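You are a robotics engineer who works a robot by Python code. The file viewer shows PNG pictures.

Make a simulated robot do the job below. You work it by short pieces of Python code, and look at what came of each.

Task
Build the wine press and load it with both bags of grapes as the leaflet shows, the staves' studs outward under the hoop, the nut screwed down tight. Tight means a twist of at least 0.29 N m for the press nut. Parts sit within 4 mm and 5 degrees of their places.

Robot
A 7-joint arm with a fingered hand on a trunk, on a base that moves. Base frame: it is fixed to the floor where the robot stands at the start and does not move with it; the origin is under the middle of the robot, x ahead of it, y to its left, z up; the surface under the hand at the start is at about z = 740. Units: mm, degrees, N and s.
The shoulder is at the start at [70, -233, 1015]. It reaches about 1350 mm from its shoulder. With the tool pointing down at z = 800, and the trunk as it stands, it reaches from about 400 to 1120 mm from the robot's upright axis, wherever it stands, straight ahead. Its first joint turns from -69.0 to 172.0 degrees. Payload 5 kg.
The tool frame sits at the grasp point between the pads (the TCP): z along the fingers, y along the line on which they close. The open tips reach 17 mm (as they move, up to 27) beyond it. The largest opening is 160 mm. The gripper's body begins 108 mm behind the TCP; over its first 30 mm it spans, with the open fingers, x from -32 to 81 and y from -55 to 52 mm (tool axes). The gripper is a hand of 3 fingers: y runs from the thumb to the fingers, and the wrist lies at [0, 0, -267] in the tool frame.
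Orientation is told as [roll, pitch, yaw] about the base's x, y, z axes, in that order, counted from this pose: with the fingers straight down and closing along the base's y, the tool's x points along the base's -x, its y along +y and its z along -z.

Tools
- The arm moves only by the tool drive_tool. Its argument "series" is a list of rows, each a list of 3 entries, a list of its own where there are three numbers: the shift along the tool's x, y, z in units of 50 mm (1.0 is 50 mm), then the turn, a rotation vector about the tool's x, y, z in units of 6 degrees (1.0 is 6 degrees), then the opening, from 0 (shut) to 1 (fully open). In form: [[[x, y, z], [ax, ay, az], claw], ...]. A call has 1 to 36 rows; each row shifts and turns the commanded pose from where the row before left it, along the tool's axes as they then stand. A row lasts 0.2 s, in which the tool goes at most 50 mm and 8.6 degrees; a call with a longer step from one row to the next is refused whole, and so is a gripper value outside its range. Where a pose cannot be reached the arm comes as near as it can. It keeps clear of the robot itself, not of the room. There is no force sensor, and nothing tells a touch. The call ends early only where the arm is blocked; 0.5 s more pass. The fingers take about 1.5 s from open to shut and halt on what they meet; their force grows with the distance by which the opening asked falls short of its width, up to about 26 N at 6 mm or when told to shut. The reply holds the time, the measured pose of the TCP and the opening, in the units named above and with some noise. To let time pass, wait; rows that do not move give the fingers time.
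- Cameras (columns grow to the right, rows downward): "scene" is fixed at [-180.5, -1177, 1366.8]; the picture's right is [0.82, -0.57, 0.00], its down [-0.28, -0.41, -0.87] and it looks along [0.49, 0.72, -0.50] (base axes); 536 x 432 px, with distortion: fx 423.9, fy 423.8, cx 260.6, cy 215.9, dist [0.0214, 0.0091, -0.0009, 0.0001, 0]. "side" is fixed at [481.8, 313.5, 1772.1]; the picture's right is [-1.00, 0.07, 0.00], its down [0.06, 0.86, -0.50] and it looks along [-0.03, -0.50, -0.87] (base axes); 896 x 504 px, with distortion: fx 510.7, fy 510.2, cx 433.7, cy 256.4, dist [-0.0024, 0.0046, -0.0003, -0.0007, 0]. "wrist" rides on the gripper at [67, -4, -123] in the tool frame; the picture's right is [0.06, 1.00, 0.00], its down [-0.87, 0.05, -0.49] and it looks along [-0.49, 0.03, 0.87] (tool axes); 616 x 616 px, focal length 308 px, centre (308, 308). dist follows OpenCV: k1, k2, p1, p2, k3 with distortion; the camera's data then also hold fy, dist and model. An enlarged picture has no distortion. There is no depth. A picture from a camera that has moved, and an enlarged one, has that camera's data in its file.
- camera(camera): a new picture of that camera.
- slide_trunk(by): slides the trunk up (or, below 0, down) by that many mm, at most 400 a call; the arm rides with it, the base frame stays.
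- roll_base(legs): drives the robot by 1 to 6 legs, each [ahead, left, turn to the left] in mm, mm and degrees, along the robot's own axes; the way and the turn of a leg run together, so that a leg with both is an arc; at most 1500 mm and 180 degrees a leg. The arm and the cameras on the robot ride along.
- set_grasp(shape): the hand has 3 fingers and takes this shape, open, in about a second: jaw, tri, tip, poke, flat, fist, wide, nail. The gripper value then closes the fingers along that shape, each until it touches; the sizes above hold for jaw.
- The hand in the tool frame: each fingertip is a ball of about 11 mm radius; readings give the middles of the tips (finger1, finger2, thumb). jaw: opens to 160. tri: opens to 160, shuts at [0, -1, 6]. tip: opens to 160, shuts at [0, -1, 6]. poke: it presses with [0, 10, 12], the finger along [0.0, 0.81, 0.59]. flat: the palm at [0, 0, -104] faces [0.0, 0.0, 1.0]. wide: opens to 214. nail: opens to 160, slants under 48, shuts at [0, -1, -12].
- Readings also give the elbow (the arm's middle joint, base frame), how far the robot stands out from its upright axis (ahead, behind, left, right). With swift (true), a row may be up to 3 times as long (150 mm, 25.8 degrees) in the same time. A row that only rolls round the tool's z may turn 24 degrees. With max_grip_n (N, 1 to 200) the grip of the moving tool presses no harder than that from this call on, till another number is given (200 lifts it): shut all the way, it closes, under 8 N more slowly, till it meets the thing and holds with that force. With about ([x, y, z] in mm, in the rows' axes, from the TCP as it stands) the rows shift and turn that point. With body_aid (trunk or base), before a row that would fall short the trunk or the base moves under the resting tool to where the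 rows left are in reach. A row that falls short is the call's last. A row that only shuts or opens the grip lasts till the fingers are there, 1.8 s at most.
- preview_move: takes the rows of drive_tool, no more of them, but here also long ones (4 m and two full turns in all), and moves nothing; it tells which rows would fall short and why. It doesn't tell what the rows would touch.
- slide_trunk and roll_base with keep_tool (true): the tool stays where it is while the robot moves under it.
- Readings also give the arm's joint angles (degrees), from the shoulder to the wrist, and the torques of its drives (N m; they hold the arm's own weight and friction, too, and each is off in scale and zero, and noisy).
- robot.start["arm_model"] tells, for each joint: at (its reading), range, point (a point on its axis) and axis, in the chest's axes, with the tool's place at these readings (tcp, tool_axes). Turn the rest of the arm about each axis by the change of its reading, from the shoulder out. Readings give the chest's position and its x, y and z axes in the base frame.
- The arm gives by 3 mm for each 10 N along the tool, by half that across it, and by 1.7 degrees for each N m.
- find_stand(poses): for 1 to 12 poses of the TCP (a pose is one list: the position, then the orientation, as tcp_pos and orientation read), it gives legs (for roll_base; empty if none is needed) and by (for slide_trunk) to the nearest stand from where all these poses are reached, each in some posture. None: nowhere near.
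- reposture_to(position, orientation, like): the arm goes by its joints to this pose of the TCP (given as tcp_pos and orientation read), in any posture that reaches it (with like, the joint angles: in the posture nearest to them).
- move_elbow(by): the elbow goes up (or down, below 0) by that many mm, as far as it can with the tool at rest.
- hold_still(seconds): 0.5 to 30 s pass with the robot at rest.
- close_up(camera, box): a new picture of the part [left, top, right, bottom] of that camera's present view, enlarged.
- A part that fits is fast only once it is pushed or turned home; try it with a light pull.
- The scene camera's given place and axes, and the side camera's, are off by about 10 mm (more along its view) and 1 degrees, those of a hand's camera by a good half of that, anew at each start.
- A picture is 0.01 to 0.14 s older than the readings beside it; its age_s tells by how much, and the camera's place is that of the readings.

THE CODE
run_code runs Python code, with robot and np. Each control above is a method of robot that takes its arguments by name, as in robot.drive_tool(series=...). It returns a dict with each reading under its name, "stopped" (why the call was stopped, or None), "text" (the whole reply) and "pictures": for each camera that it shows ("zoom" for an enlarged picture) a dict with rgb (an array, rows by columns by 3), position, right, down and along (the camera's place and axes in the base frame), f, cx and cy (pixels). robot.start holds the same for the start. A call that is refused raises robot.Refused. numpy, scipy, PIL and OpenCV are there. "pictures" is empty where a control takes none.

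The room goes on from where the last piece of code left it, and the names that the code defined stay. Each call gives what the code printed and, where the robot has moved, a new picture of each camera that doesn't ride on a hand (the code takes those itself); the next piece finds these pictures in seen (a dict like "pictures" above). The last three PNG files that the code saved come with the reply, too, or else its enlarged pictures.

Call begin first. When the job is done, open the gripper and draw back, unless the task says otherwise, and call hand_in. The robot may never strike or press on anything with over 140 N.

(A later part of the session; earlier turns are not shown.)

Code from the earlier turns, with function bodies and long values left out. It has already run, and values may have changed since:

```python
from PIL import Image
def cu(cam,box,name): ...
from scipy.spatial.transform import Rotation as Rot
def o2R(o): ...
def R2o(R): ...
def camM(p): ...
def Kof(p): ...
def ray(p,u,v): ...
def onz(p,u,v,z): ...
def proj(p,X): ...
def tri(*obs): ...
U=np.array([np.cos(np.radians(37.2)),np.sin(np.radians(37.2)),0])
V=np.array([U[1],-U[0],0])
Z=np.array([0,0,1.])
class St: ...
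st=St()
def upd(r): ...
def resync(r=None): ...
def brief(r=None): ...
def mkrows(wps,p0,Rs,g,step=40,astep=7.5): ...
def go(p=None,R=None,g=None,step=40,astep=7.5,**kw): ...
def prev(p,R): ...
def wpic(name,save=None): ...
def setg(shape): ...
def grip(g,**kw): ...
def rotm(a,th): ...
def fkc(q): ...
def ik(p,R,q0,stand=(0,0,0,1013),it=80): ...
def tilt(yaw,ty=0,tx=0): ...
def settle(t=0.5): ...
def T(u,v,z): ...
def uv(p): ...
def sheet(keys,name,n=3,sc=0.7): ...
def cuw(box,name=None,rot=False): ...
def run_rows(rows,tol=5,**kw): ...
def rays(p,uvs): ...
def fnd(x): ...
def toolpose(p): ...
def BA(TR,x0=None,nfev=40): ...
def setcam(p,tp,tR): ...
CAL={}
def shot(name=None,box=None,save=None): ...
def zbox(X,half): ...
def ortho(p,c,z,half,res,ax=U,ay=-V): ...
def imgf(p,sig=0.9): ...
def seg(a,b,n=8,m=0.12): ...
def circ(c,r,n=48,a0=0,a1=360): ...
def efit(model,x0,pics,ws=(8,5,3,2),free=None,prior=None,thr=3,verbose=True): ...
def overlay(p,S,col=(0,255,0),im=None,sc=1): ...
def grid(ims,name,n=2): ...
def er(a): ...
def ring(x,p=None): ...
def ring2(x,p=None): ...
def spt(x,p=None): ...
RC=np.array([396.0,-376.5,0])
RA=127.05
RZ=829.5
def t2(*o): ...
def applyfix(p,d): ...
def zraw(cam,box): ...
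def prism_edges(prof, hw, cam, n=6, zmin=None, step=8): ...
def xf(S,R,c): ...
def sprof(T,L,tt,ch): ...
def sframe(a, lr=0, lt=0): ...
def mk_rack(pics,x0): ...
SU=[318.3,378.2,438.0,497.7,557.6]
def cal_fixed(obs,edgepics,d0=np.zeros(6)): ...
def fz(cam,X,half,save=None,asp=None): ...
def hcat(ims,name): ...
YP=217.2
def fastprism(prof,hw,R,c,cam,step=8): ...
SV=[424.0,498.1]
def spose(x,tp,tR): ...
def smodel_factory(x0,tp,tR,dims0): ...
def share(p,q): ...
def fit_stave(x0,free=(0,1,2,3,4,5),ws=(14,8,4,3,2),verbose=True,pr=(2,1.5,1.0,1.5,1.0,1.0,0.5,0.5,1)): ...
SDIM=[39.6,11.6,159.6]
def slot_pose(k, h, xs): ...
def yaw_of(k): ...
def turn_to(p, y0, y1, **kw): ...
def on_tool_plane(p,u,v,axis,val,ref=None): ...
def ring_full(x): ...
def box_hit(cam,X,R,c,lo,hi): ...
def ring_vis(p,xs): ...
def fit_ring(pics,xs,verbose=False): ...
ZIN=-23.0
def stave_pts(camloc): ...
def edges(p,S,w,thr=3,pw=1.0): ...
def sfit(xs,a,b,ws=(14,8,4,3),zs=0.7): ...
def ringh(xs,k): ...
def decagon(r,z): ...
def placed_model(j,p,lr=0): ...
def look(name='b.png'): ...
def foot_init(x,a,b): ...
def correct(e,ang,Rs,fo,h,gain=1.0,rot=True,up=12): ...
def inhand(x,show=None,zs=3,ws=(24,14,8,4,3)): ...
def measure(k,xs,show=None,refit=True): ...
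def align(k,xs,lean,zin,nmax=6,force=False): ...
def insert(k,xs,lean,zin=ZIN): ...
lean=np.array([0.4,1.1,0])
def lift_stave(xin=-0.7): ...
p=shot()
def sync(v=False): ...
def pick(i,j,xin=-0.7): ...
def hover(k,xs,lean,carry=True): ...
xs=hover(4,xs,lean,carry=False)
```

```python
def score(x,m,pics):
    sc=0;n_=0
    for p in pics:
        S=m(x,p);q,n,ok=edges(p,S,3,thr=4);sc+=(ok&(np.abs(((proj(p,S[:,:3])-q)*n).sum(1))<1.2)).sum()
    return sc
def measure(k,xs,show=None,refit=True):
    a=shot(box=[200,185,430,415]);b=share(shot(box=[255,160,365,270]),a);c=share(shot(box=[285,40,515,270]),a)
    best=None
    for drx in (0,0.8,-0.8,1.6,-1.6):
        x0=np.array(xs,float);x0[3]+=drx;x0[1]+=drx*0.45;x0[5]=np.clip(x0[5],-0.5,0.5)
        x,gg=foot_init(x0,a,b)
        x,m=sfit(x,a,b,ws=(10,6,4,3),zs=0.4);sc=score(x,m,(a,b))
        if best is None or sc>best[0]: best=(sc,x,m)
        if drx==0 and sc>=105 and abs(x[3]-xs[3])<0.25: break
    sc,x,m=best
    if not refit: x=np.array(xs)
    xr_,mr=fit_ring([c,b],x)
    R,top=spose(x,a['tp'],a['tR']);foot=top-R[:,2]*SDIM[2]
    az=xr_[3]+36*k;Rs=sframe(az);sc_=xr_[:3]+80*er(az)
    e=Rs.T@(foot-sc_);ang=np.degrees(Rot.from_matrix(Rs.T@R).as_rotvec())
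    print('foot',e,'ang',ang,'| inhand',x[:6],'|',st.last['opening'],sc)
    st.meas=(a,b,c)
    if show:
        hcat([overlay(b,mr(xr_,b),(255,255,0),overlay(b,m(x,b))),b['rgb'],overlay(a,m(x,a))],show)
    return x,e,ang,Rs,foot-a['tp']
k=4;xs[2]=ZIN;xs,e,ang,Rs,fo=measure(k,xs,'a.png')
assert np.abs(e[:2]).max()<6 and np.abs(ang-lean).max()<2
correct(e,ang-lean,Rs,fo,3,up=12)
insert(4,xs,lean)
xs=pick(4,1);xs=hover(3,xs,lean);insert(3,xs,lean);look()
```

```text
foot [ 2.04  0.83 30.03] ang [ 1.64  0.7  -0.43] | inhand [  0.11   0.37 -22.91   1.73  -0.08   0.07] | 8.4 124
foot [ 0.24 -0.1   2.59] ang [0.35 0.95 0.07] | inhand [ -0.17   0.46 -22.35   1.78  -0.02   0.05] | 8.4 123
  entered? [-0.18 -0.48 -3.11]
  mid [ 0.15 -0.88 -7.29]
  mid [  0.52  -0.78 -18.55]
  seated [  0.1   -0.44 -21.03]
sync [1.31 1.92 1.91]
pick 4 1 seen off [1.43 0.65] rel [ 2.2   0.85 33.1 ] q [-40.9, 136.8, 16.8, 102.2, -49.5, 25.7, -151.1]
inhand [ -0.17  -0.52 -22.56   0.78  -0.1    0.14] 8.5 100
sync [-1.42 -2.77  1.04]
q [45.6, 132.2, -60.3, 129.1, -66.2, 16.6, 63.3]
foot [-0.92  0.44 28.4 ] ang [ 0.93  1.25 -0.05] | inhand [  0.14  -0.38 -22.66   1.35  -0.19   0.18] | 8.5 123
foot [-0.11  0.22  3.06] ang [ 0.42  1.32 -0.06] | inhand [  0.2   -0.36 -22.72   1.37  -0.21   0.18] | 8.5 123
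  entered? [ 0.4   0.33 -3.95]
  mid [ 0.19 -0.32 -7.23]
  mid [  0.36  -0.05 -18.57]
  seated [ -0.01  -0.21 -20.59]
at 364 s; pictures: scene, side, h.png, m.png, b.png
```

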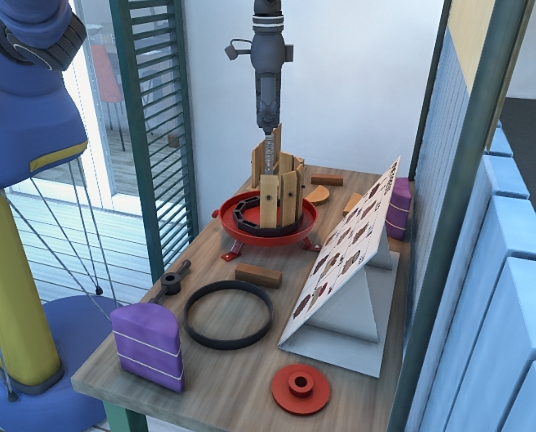

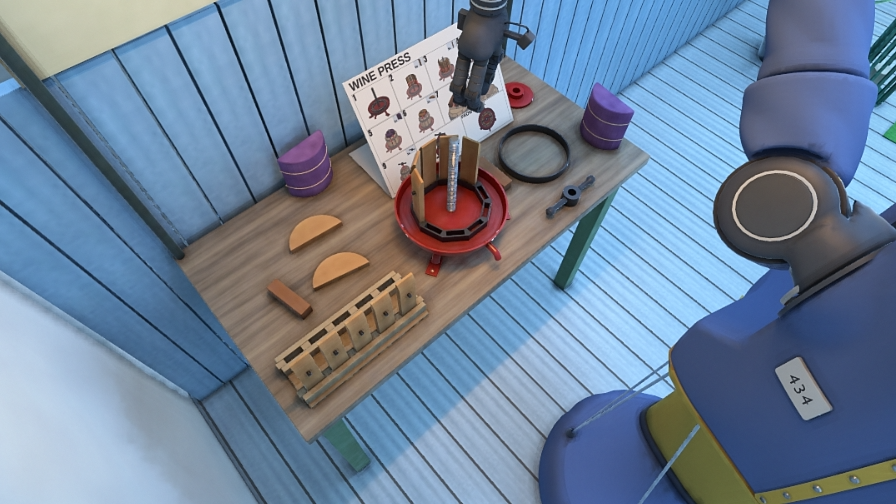

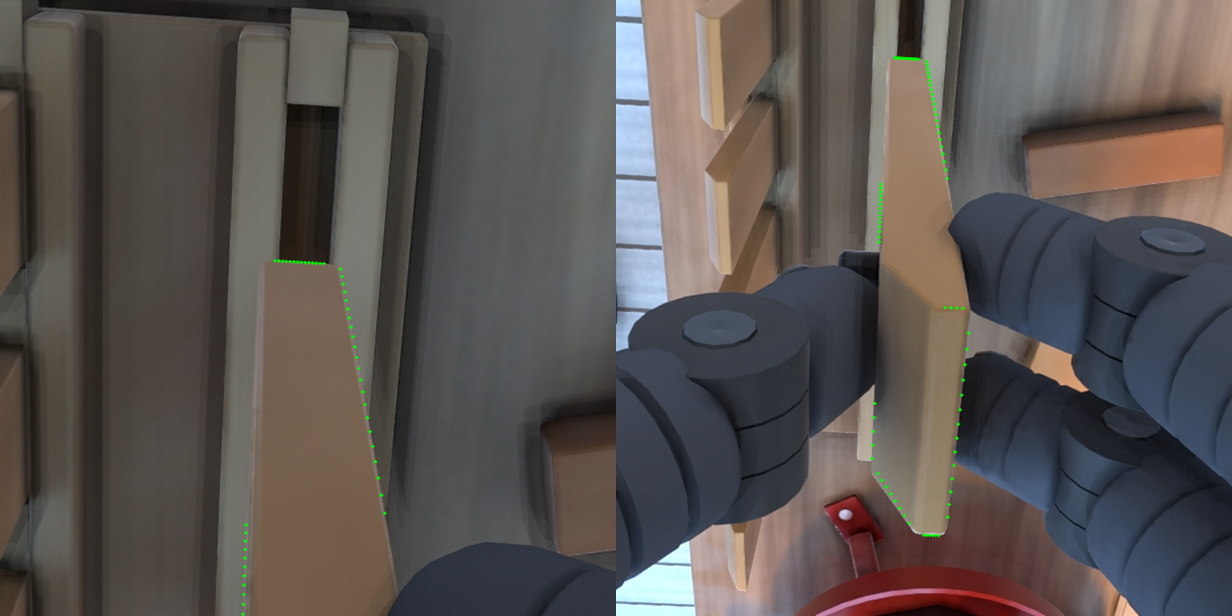

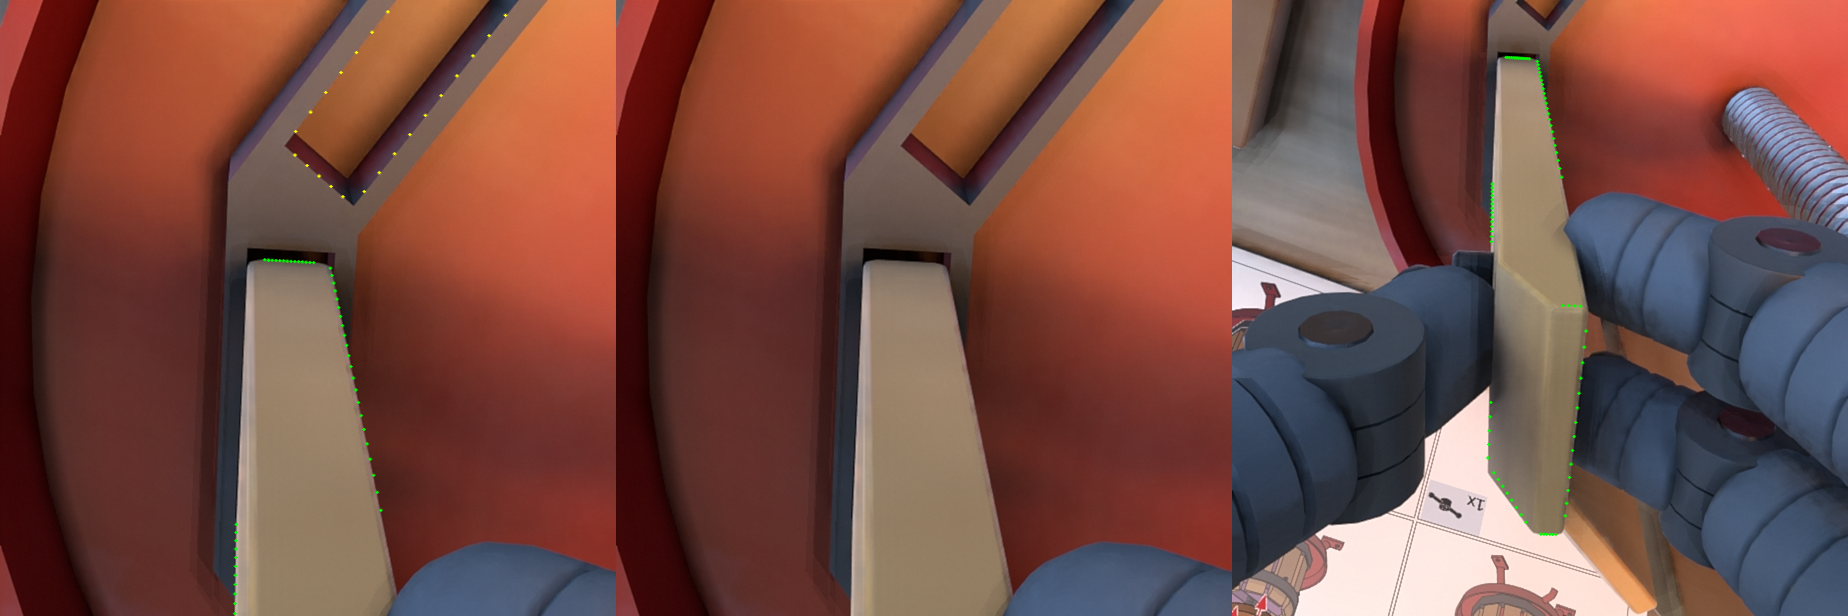

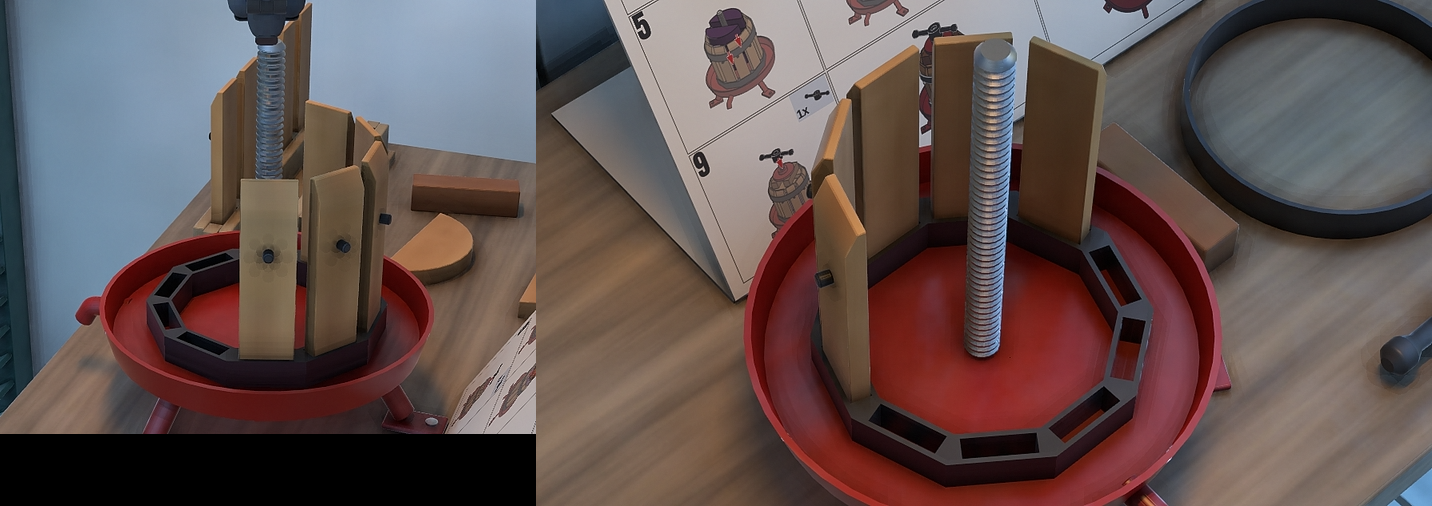

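```python
xs=pick(0,0);xs=hover(2,xs,lean);insert(2,xs,lean)
xs=pick(1,0);xs=hover(1,xs,lean);insert(1,xs,lean);look()
```

```text
sync [-0.47  0.77 -0.1 ]
pick 0 0 seen off [-0.92 -1.02] rel [-1.06 -1.13 32.6 ] q [-13.0, 125.7, -4.5, 132.0, -52.4, 13.2, -147.7]
inhand [ -1.88   0.1  -23.     0.84   0.13   0.71] 7.3 124
sync [ 2.1  -0.35 -1.53]
q [48.6, 132.8, -59.8, 135.7, -68.6, 14.8, 103.5]
foot [-1.43  4.06 30.62] ang [0.98 1.7  0.36] | inhand [  0.29  -0.06 -25.99   1.25  -0.45   0.49] | 7.3 124
foot [ 1.23 -1.08  2.03] ang [ 0.31  0.54 -0.05] | inhand [ -0.68   0.16 -24.21   1.39   0.04   0.41] | 7.3 115
foot [ 0.08 -0.66  3.57] ang [ 0.16  0.81 -0.05] | inhand [ -0.07   0.01 -25.47   1.26  -0.26   0.41] | 7.3 119
foot [1.05 0.53 1.1 ] ang [0.25 0.32 0.08] | inhand [ -0.67   0.14 -24.35   1.35   0.26   0.27] | 7.3 119
foot [-1.55  0.11  2.29] ang [ 0.34  1.66 -0.16] | inhand [ -0.75   0.14 -24.12   1.32  -0.07   0.52] | 7.3 118
foot [-0.33 -0.15  1.77] ang [ 0.4   1.61 -0.15] | inhand [ -0.77   0.14 -24.1    1.32  -0.07   0.53] | 7.3 120
  entered? [-0.07 -0.07 -2.72]
  mid [-0.79  0.   -7.4 ]
  mid [ -0.48   0.34 -18.33]
  seated [ -0.89  -0.08 -20.  ]
sync [-1.3  -0.11 -2.26]
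pick 1 0 seen off [-0.56 -0.46] rel [-0.86  0.35 32.24] q [-21.7, 129.4, 2.9, 127.3, -49.8, 15.0, -145.5]
inhand [  0.22   0.41 -22.07   1.24  -0.05   2.2 ] 7.3 117
sync [ 0.87 -2.73 -1.42]
q [47.3, 130.5, -54.9, 140.5, -69.7, 14.7, 146.1]
foot [ 2.54  2.96 30.38] ang [1.26 0.68 0.72] | inhand [  1.21   0.91 -23.23   2.3    0.32   1.37] | 6.5 127
foot [-0.6   0.9   2.58] ang [ 0.92  1.25 -0.13] | inhand [  0.86   1.06 -22.46   2.4    0.4    1.42] | 6.5 124
foot [-0.31  0.    1.24] ang [ 0.94  1.2  -0.13] | inhand [  0.86   1.05 -22.49   2.4    0.41   1.42] | 6.5 123
foot [0.1  0.29 3.  ] ang [ 0.94  1.21 -0.13] | inhand [  0.88   1.06 -22.51   2.42   0.41   1.41] | 6.5 124
foot [-0.08 -0.34  1.79] ang [ 0.85  1.27 -0.29] | inhand [  0.9    0.94 -22.53   2.36   0.37   1.57] | 6.6 123
foot [-0.52  0.12  2.21] ang [ 0.9   1.23 -0.28] | inhand [  0.91   0.94 -22.58   2.36   0.37   1.57] | 6.6 125
foot [ 1.19 -0.51  1.88] ang [ 0.9   1.01 -0.06] | inhand [  0.96   0.96 -22.64   2.42   0.57   1.34] | 6.6 124
foot [-0.77  0.31  2.64] ang [ 0.87  1.21 -0.32] | inhand [  0.86   0.99 -22.46   2.4    0.39   1.55] | 6.6 124
Traceback (most recent call last):
  File "code54", line 3, in <module>
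    xs=pick(1,0);xs=hover(1,xs,lean);insert(1,xs,lean);look()
                                     ~~~~~~^^^^^^^^^^^
  File "code46", line 26, in insert
    if not ok: st.xs=xs;raise RuntimeError('not aligned')
                        ^^^^^^^^^^^^^^^^^^^^^^^^^^^^^^^^^
RuntimeError: not aligned
at 462 s; pictures: scene, side, h.png, m.png
```

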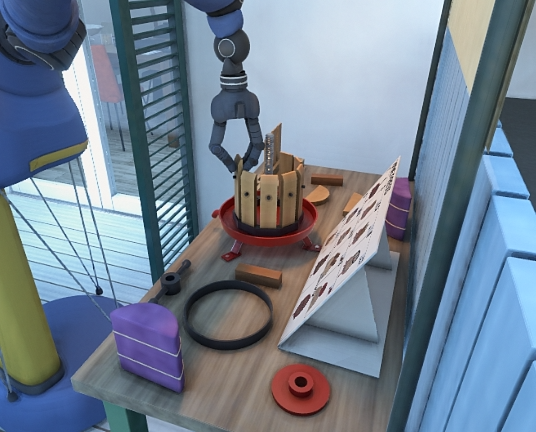

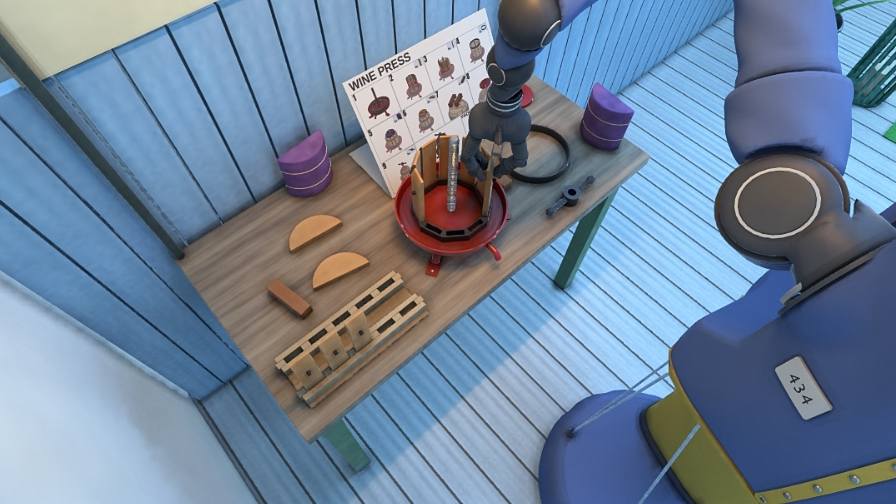

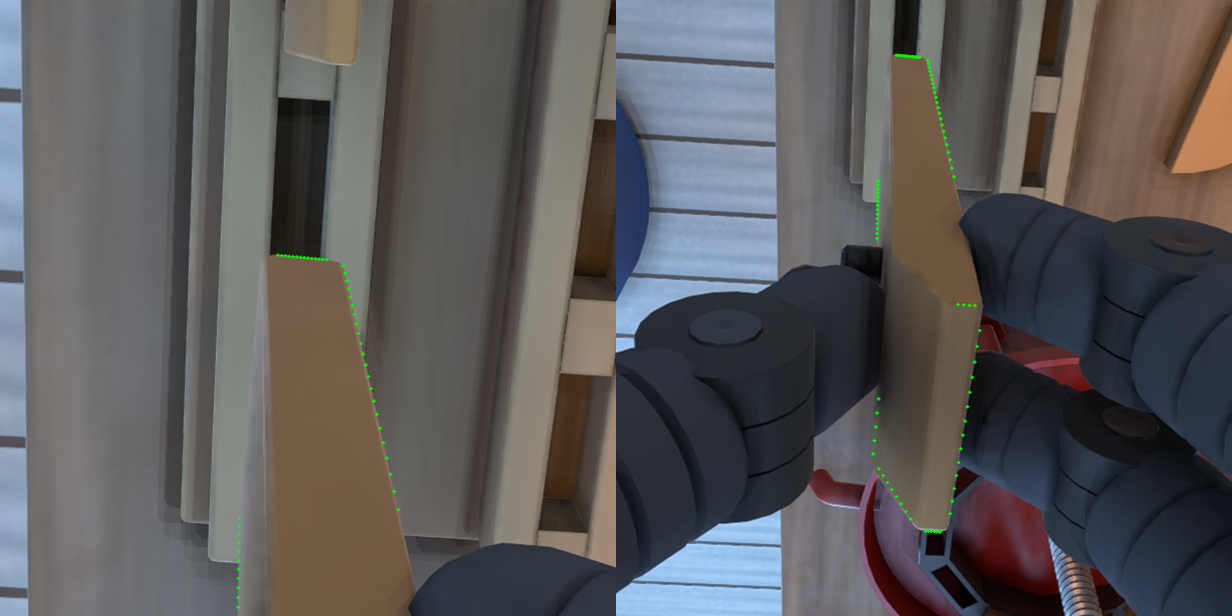

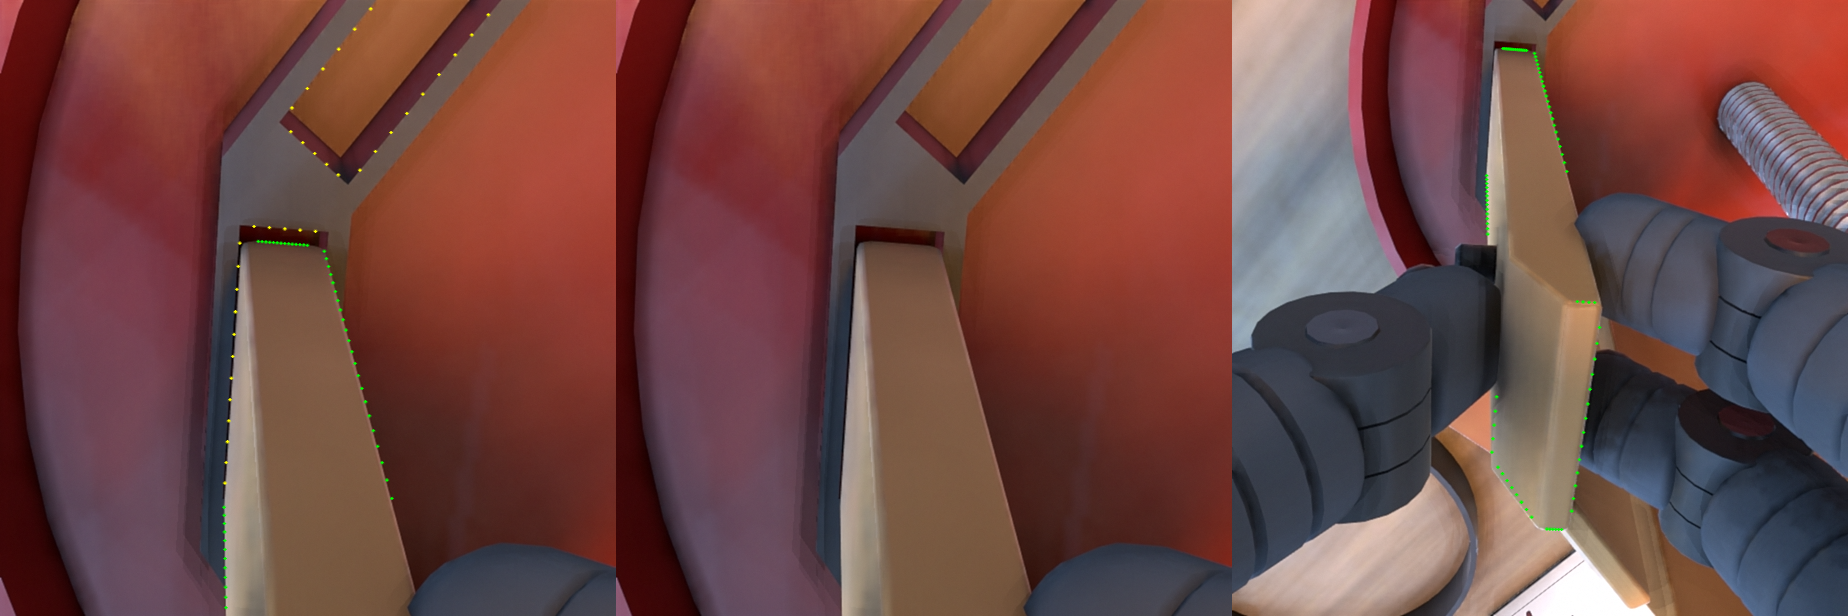

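```python
def align(k,xs,lean,zin,nmax=9,force=False):
    for i in range(nmax+1):
        xs[2]=zin;xs,e,ang,Rs,fo=measure(k,xs,'m.png');da=ang-lean
        assert np.abs(e[:2]).max()<6 and np.abs(da).max()<3.5
        if np.abs(e[:2]).max()<(0.3 if i<3 else 0.38) and e[2]<4 and abs(ang[2])<0.5 and not(force and i==0): return xs,e,Rs,True
        if i<nmax: correct(e,da,Rs,fo,2.2,gain=0.85 if np.abs(e[:2]).max()>1.3 else 0.55,rot=bool(np.abs(da[:2]).max()>0.9 or abs(da[2])>0.45),up=8)
    return xs,e,Rs,False
xs=st.xs;insert(1,xs,lean);look()
```

```text
foot [-0.77  0.3   2.64] ang [ 0.87  1.21 -0.32] | inhand [  0.87   0.98 -22.48   2.4    0.39   1.55] | 6.6 124
foot [-0.11  0.38  3.28] ang [ 0.87  1.2  -0.33] | inhand [  0.91   0.96 -22.56   2.4    0.37   1.56] | 6.6 125
foot [ 1.06 -0.01  1.43] ang [0.98 0.88 0.08] | inhand [  1.05   0.94 -22.77   2.47   0.71   1.2 ] | 6.6 120
foot [-0.78  0.07  1.84] ang [ 0.9   1.19 -0.23] | inhand [  0.88   0.99 -22.49   2.43   0.38   1.54] | 6.6 125
foot [0.04 0.19 1.7 ] ang [ 0.92  1.19 -0.27] | inhand [  0.88   0.98 -22.5    2.43   0.38   1.56] | 6.6 125
  entered? [-0.31 -0.48 -2.34]
  mid [-0.78  0.11 -6.06]
  mid [ -0.82   0.12 -17.52]
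  seated [ -0.37   0.04 -20.59]
at 478 s; pictures: scene, side, m.png, b.png
```

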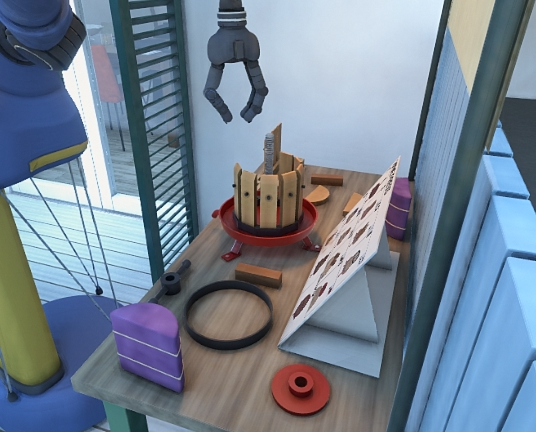

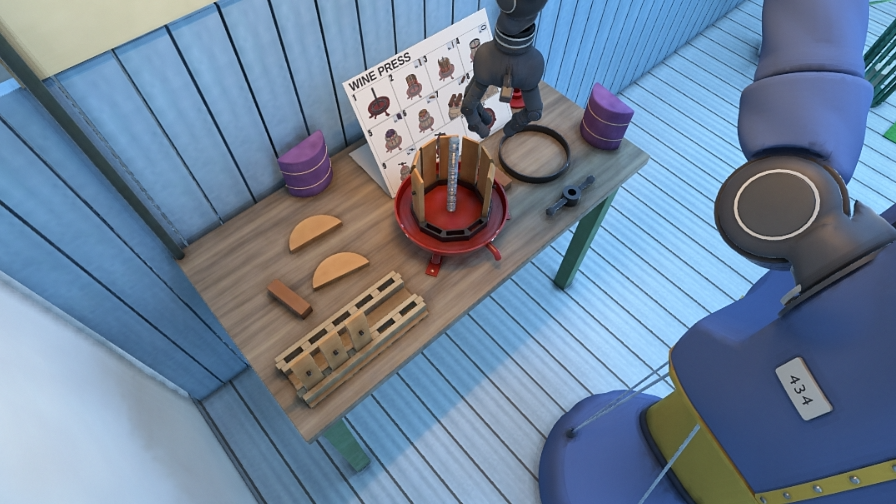

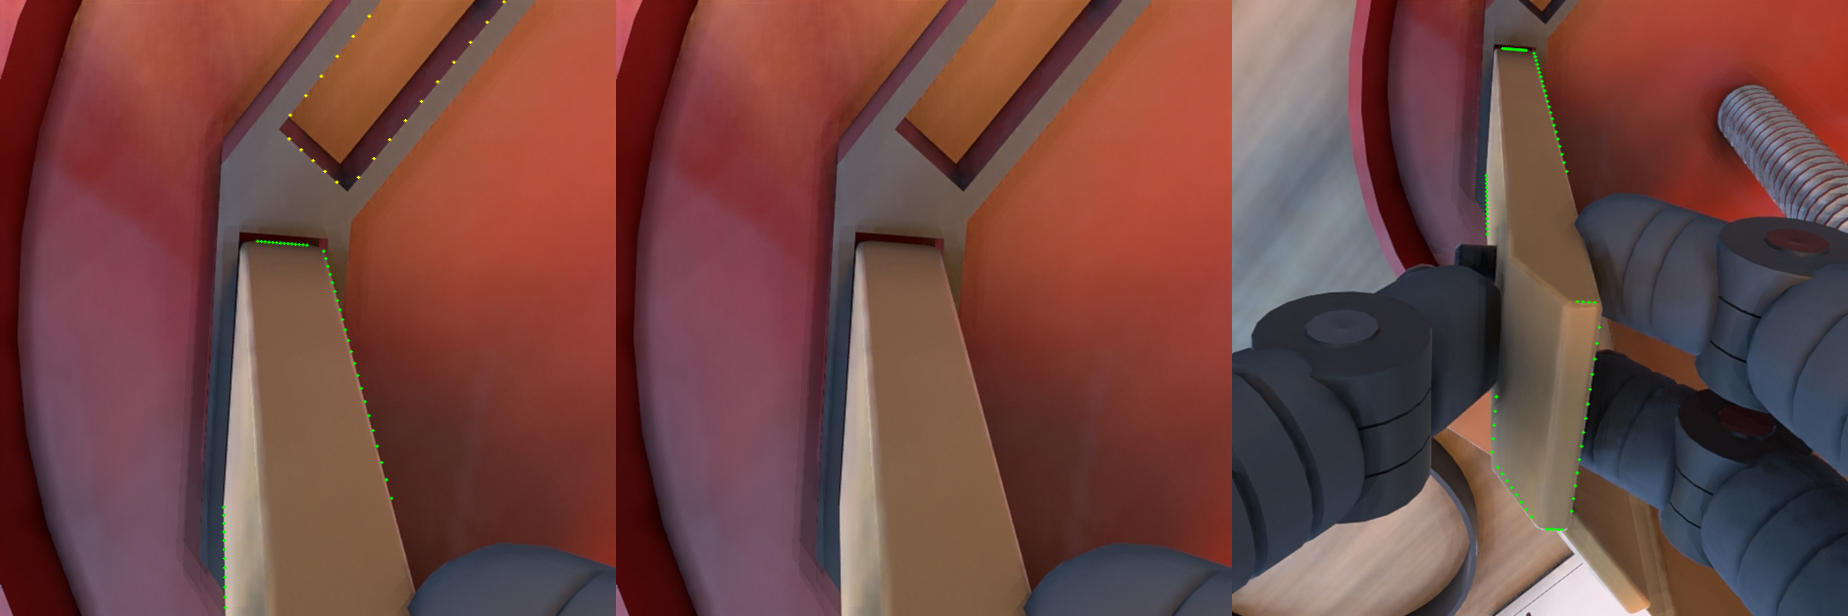

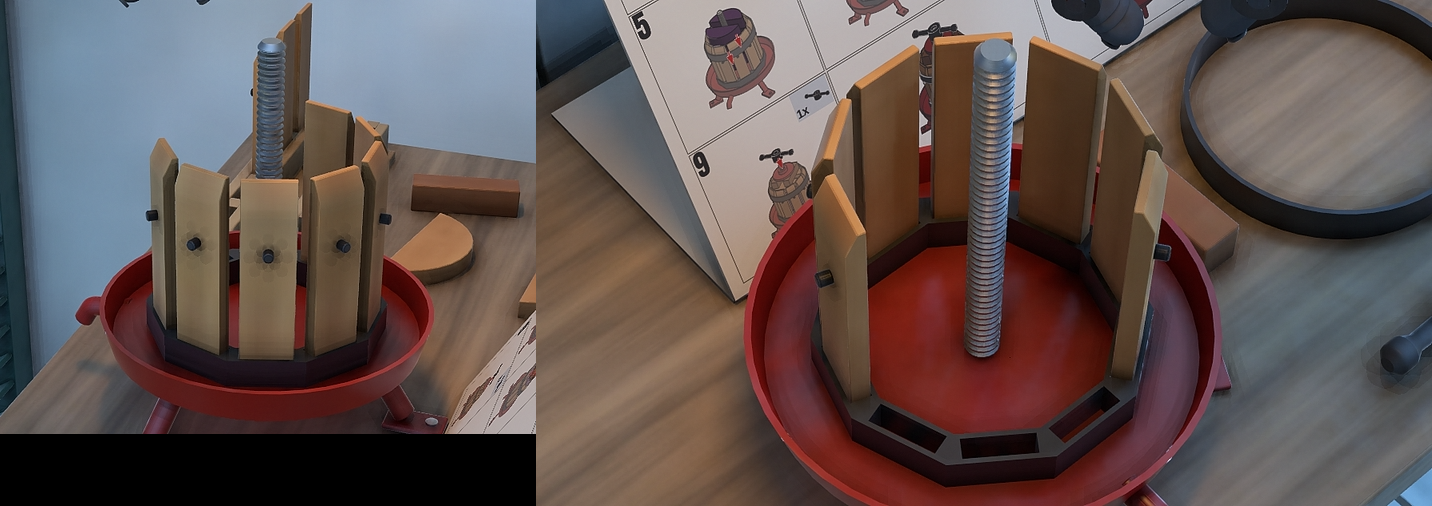

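```python
xs=pick(2,0)
pt,Rt=slot_pose(0,-22,xs)
go([st.p[0],st.p[1],1160])
rows,_,_=mkrows([([pt[0],pt[1],1160],Rt),(pt,Rt)],st.p,st.R,st.g,40)
print(robot.preview_move(series=rows)['text'])
```

```text
sync [ 2.38 -1.61 -3.21]
pick 2 0 seen off [-0.54 -0.83] rel [ 0.39  0.77 32.65] q [-29.0, 132.4, 10.0, 121.9, -49.4, 17.5, -143.4]
inhand [  0.99   1.28 -19.01   2.53  -1.65   2.04] 9.1 98
would fall short: row 9 (row 9: joint 2, 7 at its end (1 is at the shoulder); short by 17.0 mm and 0.0 degrees; another posture of the arm reaches the last pose; with body_aid the robot looks for a place from which the rows are in reach)
fingertips at the last pose, as now bent (base frame): [[366.0, -313.0, 945.0], [343.0, -333.0, 945.0], [336.0, -300.0, 945.0]]
at 502 s; pictures: scene, side, h.png
```

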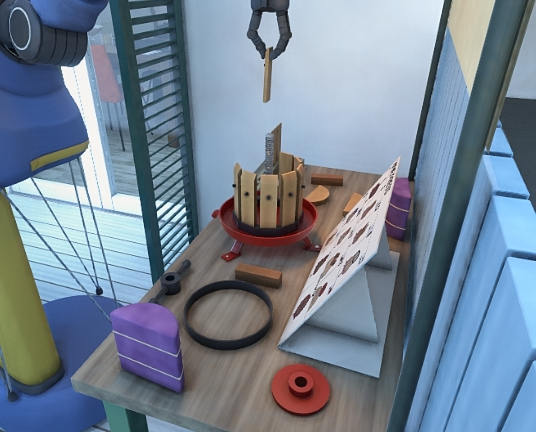

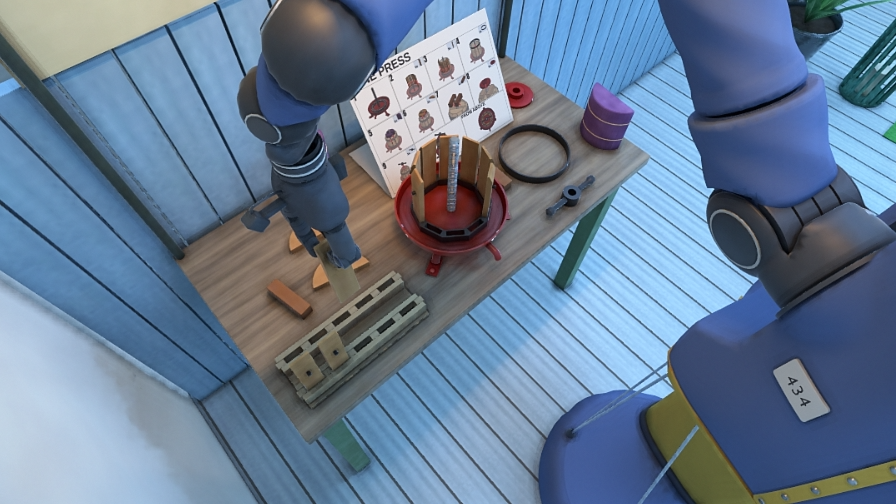

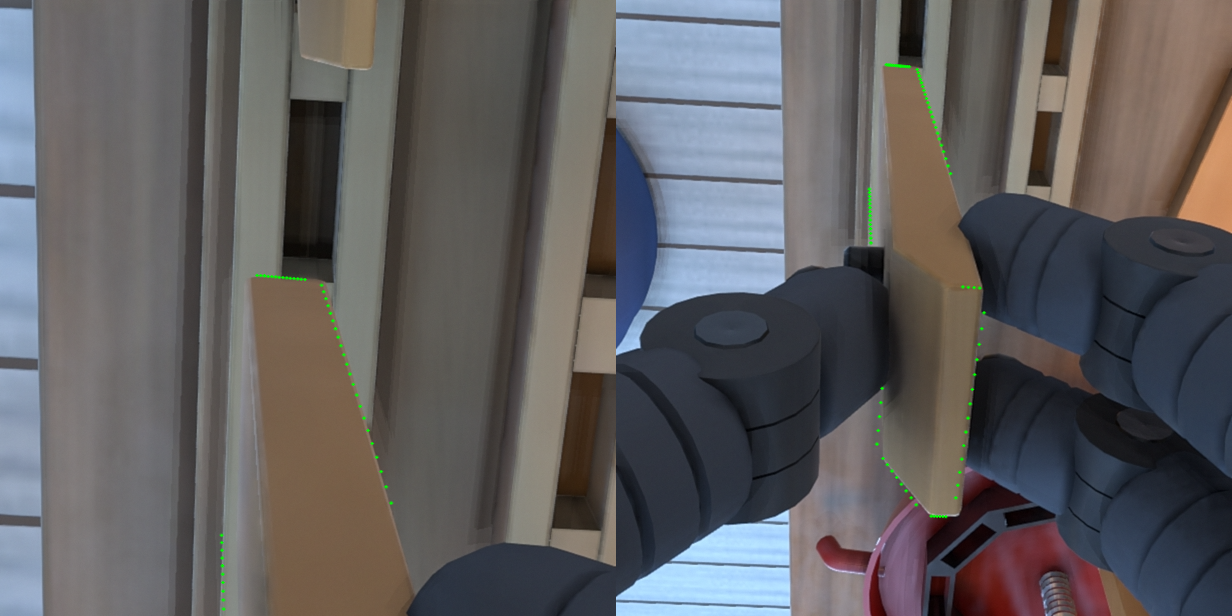

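```python
print('pillar',[uv(onz(CAL['c9'],u,v,0)) for u,v in [(210,470),(290,420),(350,450)]],[uv(onz(CAL['c8'],u,v,0)) for u,v in [(445,400),(470,345)]])
q0=np.array([10,130,-15,130,-60,20,-160.])
for du,dv,h,zc in [(0,0,20,1242),(-100,0,20,1242),(-150,0,20,1242),(-100,0,30,1242),(0,0,35,1242),(-100,50,25,1242),(-150,50,30,1242),(-150,0,30,1300)]:
    b=np.array([-125,170,0])+du*U+dv*V;out=[]
    for P,y in [([pt[0],pt[1],1160],217),(pt,217),(T(557,424,890),217),(T(557,424,1160),217)]:
        q,mar,e_,el=ik(P,o2R([0,0,y]),q0,(b[0],b[1],h,zc));out.append((round(mar.min()),int(mar.argmin())+1))
    print(du,dv,h,zc,out)
Image.fromarray(np.hstack([CAL['c8']['rgb'],CAL['c9']['rgb']])).save('a.png')
```

```text
pillar [array([ -747.82, -1150.96,     0.  ]), array([-781.34, -449.55,    0.  ]), array([-1220.06,  -374.98,     0.  ])] [array([-724.71, -581.74,    0.  ]), array([-746.99, -213.89,    0.  ])]
0 0 20 1242 [(-3, 7), (2, 7), (9, 2), (5, 2)]
-100 0 20 1242 [(7, 7), (8, 4), (2, 2), (-4, 2)]
-150 0 20 1242 [(10, 7), (11, 4), (-2, 2), (-10, 2)]
-100 0 30 1242 [(3, 7), (6, 4), (11, 2), (5, 2)]
0 0 35 1242 [(-11, 7), (-6, 7), (22, 2), (10, 2)]
-100 50 25 1242 [(6, 4), (1, 4), (7, 2), (2, 2)]
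-150 50 30 1242 [(8, 4), (3, 4), (8, 2), (2, 2)]
-150 0 30 1300 [(9, 7), (9, 4), (7, 2), (4, 2)]
at 502 s; pictures: a.png
```

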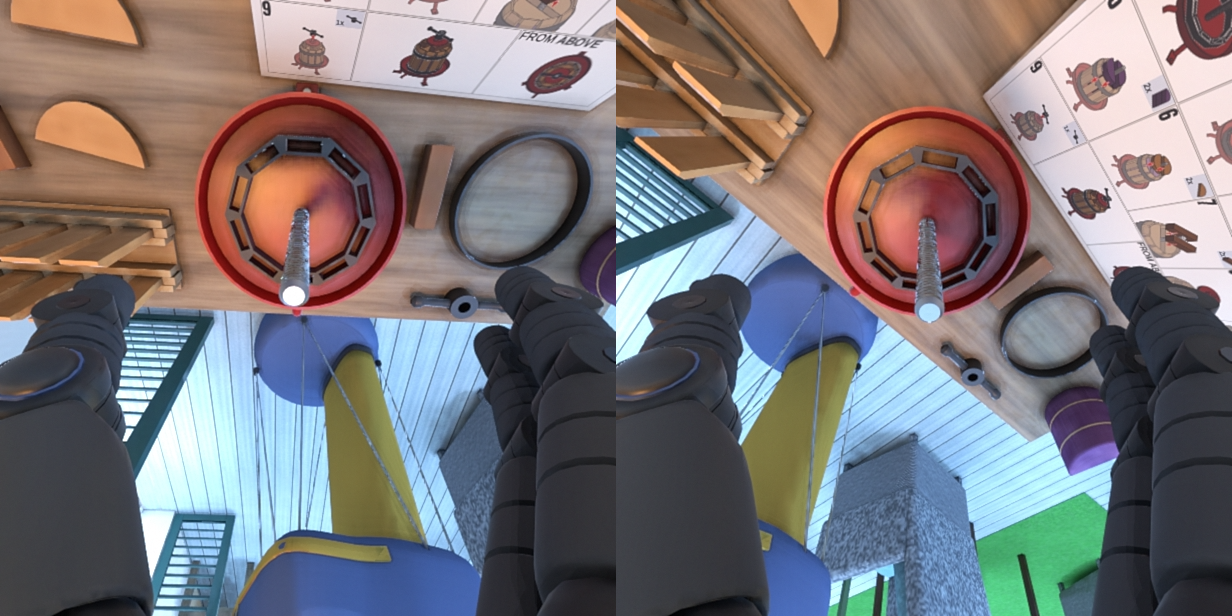

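```python
def base_move(du,dv,dh=0,**kw):
    h=st.last['robot x, y, heading'][2];d=rotm(Z,np.radians(-h))@(du*U+dv*V)
    legs=[[float(d[0]),float(d[1]),0.]]+([[0,0,float(dh)]] if dh else [])
    r=upd(robot.roll_base(legs=legs,**kw));resync();print(r['stopped'],r['robot x, y, heading'],uv(np.r_[r['robot x, y, heading'][:2],0]));sync()
base_move(-120,0,5);brief()
go(T(260,440,1160),tilt(YP));sync()
x=np.r_[1,1.8,-19.5,2.8,-1.65,1,SDIM]
x=inhand(x,ws=(14,8,4,3));x=inhand(x,'a.png',ws=(8,4,3));xs=x
pt,Rt=slot_pose(0,-22,xs)
rows,_,_=mkrows([([pt[0],pt[1],1160],Rt),(pt,Rt)],st.p,st.R,st.g,40)
print(robot.preview_move(series=rows)['text'])
```

```text
None [-223.2, 100.4, 24.9] [-117.08 -214.92    0.  ]
t 504.9 pos [ 524.5  -76.9 1162.9] ori [   0.2    0.1 -138. ] open 9.2 q [ -12.5  136.3   14.4  117.   -63.4   37.1 -149.3] stopped None
inhand [  0.85   1.49 -19.95   2.02  -1.3   -0.57] [[16.1, 13.7, 5.7], [-14.8, 15.6, 4.7], [-0.6, -14.2, 4.1]] 9.2
inhand [  0.73   1.52 -19.86   2.02  -1.27  -0.55] [[16.1, 13.7, 5.7], [-14.8, 15.6, 4.7], [-0.6, -14.2, 4.1]] 9.2
every row is in reach
fingertips at the last pose, as now bent (base frame): [[368.0, -315.0, 941.0], [344.0, -334.0, 942.0], [339.0, -301.0, 942.0]]
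at 507 s; pictures: scene, side, a.png
```

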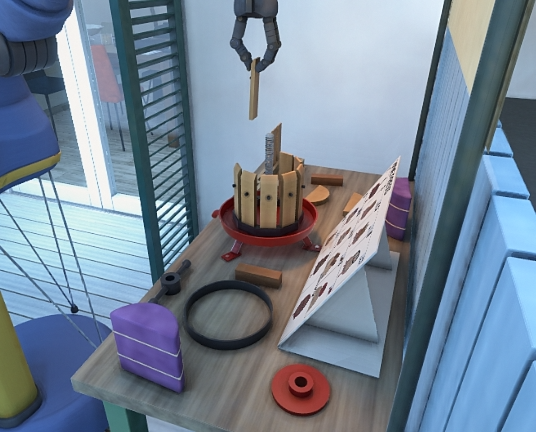

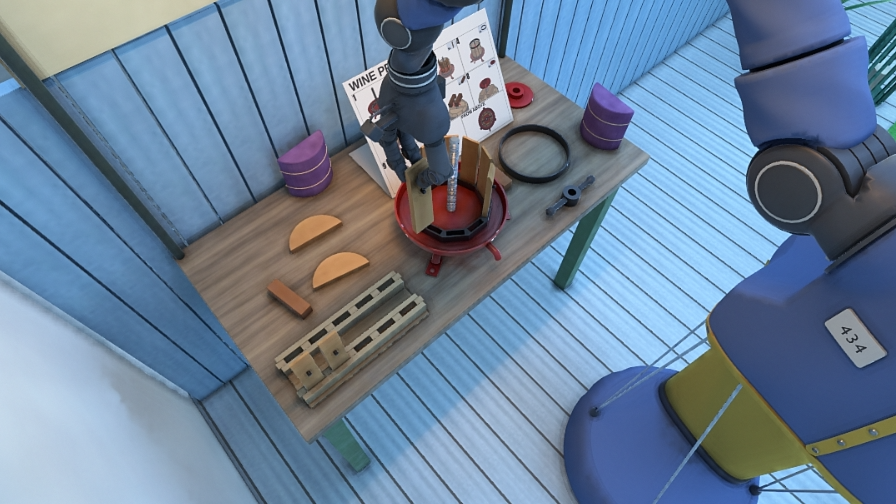

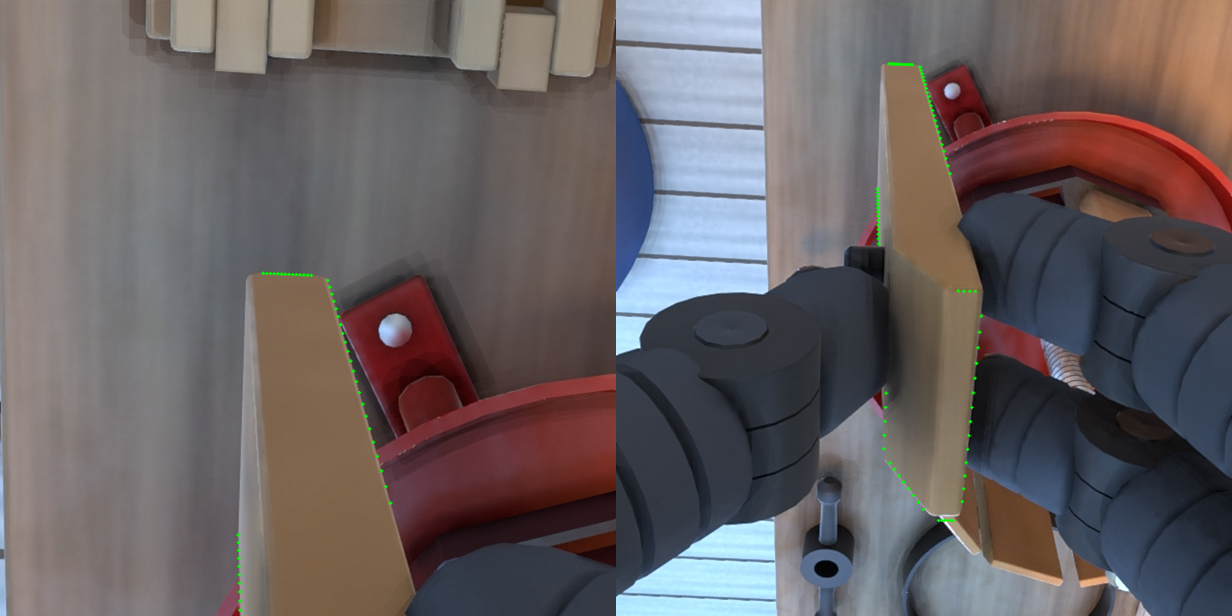

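```python
def hover(k,xs,lean,carry=True,zin=ZIN,zc=1185):
    pt,Rt=slot_pose(k,0,xs);Rs=sframe(RA+36*k);dR=Rot.from_rotvec(Rs@np.radians(lean)).as_matrix()
    foot=RC+80*er(RA+36*k)+Z*RZ;pt=foot+dR@(pt-foot)+Z*28;Rt=dR@Rt
    if carry:
        go([st.p[0],st.p[1],zc]);turn_to([pt[0],pt[1],zc],st.yaw,yaw_of(k),tol=7);st.yaw=yaw_of(k)
        go([pt[0],pt[1],1135],Rt,tol=7)
    sync(True)
    go([pt[0],pt[1],1118],Rt);go(pt,Rt,step=22);settle();print('q',st.last['joint angles'])
    xs[2]=zin;xs,e,ang,Rs,fo=measure(k,xs,'m.png');st.xs=xs
    assert np.abs(e[:2]).max()<6 and np.abs(ang-lean).max()<3
    correct(e,ang-lean,Rs,fo,3,up=12)
    return xs
xs[2]=-19.4
xs=hover(0,xs,lean,zin=-19.4,zc=1150);insert(0,xs,lean,-19.4);look('a.png')
xs=pick(3,0)
```

```text
sync [ 0.43 -0.46 -0.57]
q [28.5, 123.8, -36.6, 137.6, -66.5, 15.0, -159.1]
foot [-0.55  0.83 24.43] ang [0.48 1.   1.16] | inhand [  0.82   1.45 -15.88   2.27  -0.89  -1.63] | 8.6 120
foot [1.6  0.39 4.06] ang [0.3  1.3  0.11] | inhand [  1.96   1.16 -16.94   1.94  -1.05  -1.95] | 8.5 123
foot [-1.15 -0.53  2.9 ] ang [ 0.22  1.41 -0.31] | inhand [  1.14   1.26 -16.63   1.88  -1.15  -1.51] | 8.5 125
foot [-1.84 -0.63  0.52] ang [ 0.04  1.48 -0.5 ] | inhand [  0.32   1.41 -14.55   1.78  -1.33  -1.31] | 8.5 124
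foot [ 1.75 -0.26  5.65] ang [0.03 1.27 0.31] | inhand [  2.54   0.79 -19.62   1.56  -1.54  -1.66] | 8.5 109
foot [ 0.78  0.3  -0.25] ang [0.13 0.86 0.31] | inhand [  1.88   1.03 -16.82   1.66  -1.17  -1.62] | 8.5 126
foot [ 0.84  0.03 -0.13] ang [0.3  0.15 0.25] | inhand [  0.32   1.32 -14.62   1.76  -0.42  -1.58] | 8.5 120
foot [-3.5   2.48  3.75] ang [1.12 2.75 0.1 ] | inhand [  1.26   1.38 -16.09   2.36  -1.99  -1.43] | 7.9 119
foot [0.12 0.38 6.33] ang [ 0.21  1.61 -0.07] | inhand [  2.7    1.   -19.26   2.23  -2.24  -1.72] | 7.8 119
foot [ 2.61 -1.29  0.17] ang [ 0.3  -0.69 -0.49] | inhand [ -0.52   1.99 -14.67   2.34  -0.06  -1.15] | 8.9 111
foot [0.85 0.15 2.89] ang [0.21 1.76 0.29] | inhand [  1.53   1.44 -18.44   2.17  -0.86  -1.6 ] | 9.0 107
Traceback (most recent call last):
  File "code59", line 15, in <module>
    xs=hover(0,xs,lean,zin=-19.4,zc=1150);insert(0,xs,lean,-19.4);look('a.png')
                                          ~~~~~~^^^^^^^^^^^^^^^^^
  File "code46", line 26, in insert
    if not ok: st.xs=xs;raise RuntimeError('not aligned')
                        ^^^^^^^^^^^^^^^^^^^^^^^^^^^^^^^^^
RuntimeError: not aligned
at 530 s; pictures: scene, side, m.png
```

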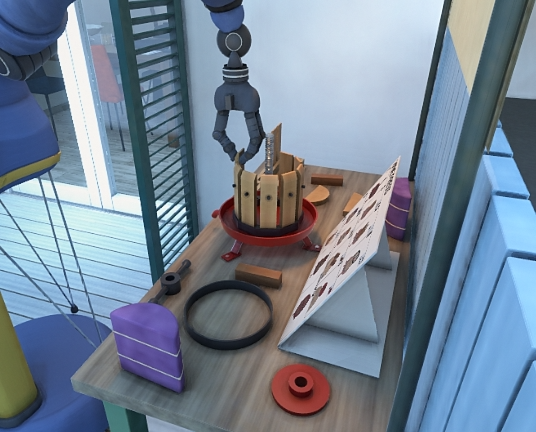

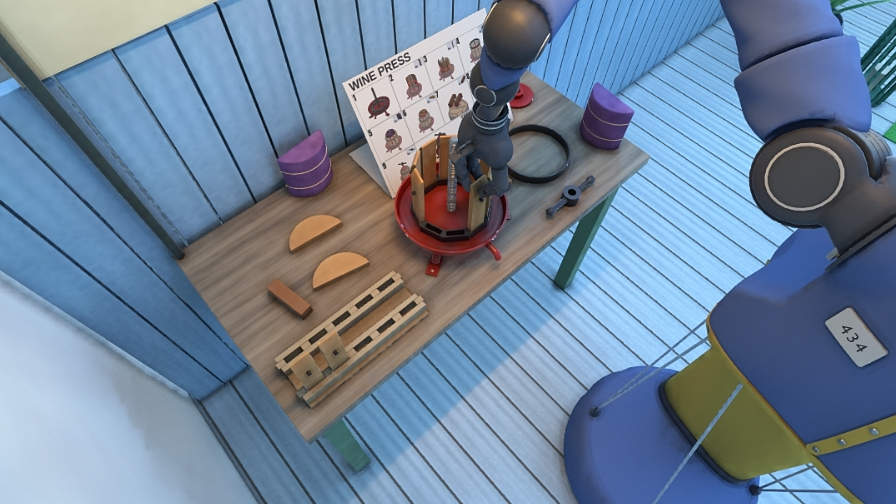

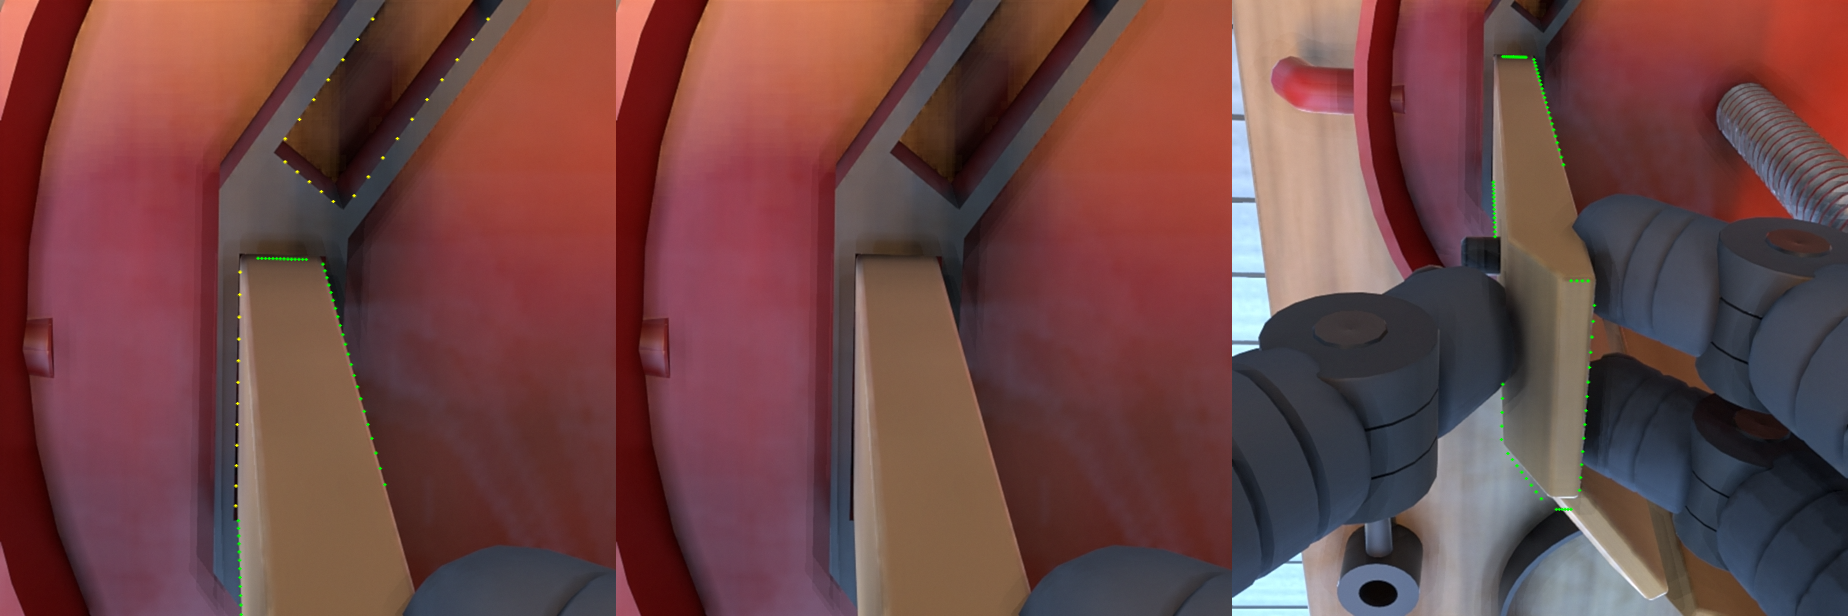

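```python
xs=st.xs.copy()
for z in (-16,-15,-14):
    x=xs.copy();x[2]=z;x[0]=0.5;x,e,ang,Rs,fo=measure(0,x,'a.png')
print(st.last['fingertips'],st.mp-st.p)
P=RC+80*er(RA)+Z*RZ
d_=fz('side',P+Z*30,42);c=fz('scene',P+Z*20,36);hcat([c['rgb'],d_['rgb']],'b.png')
```

```text
foot [ 0.02  0.08 -1.08] ang [ 0.39  1.36 -0.01] | inhand [ -0.33   1.92 -14.42   2.35  -0.47  -1.28] | 9.0 110
foot [-0.03  0.07 -1.04] ang [ 0.39  1.36 -0.01] | inhand [ -0.38   1.93 -14.36   2.35  -0.47  -1.26] | 9.0 112
foot [-0.19  0.04 -1.82] ang [ 0.4   1.31 -0.12] | inhand [ -0.68   1.98 -13.65   2.37  -0.42  -1.16] | 9.0 104
[[14.8, 13.7, 6.1], [-14.2, 15.4, 5.5], [0.0, -13.8, 4.1]] [-0.81 -0.97  0.91]
at 530 s; pictures: a.png, b.png
```

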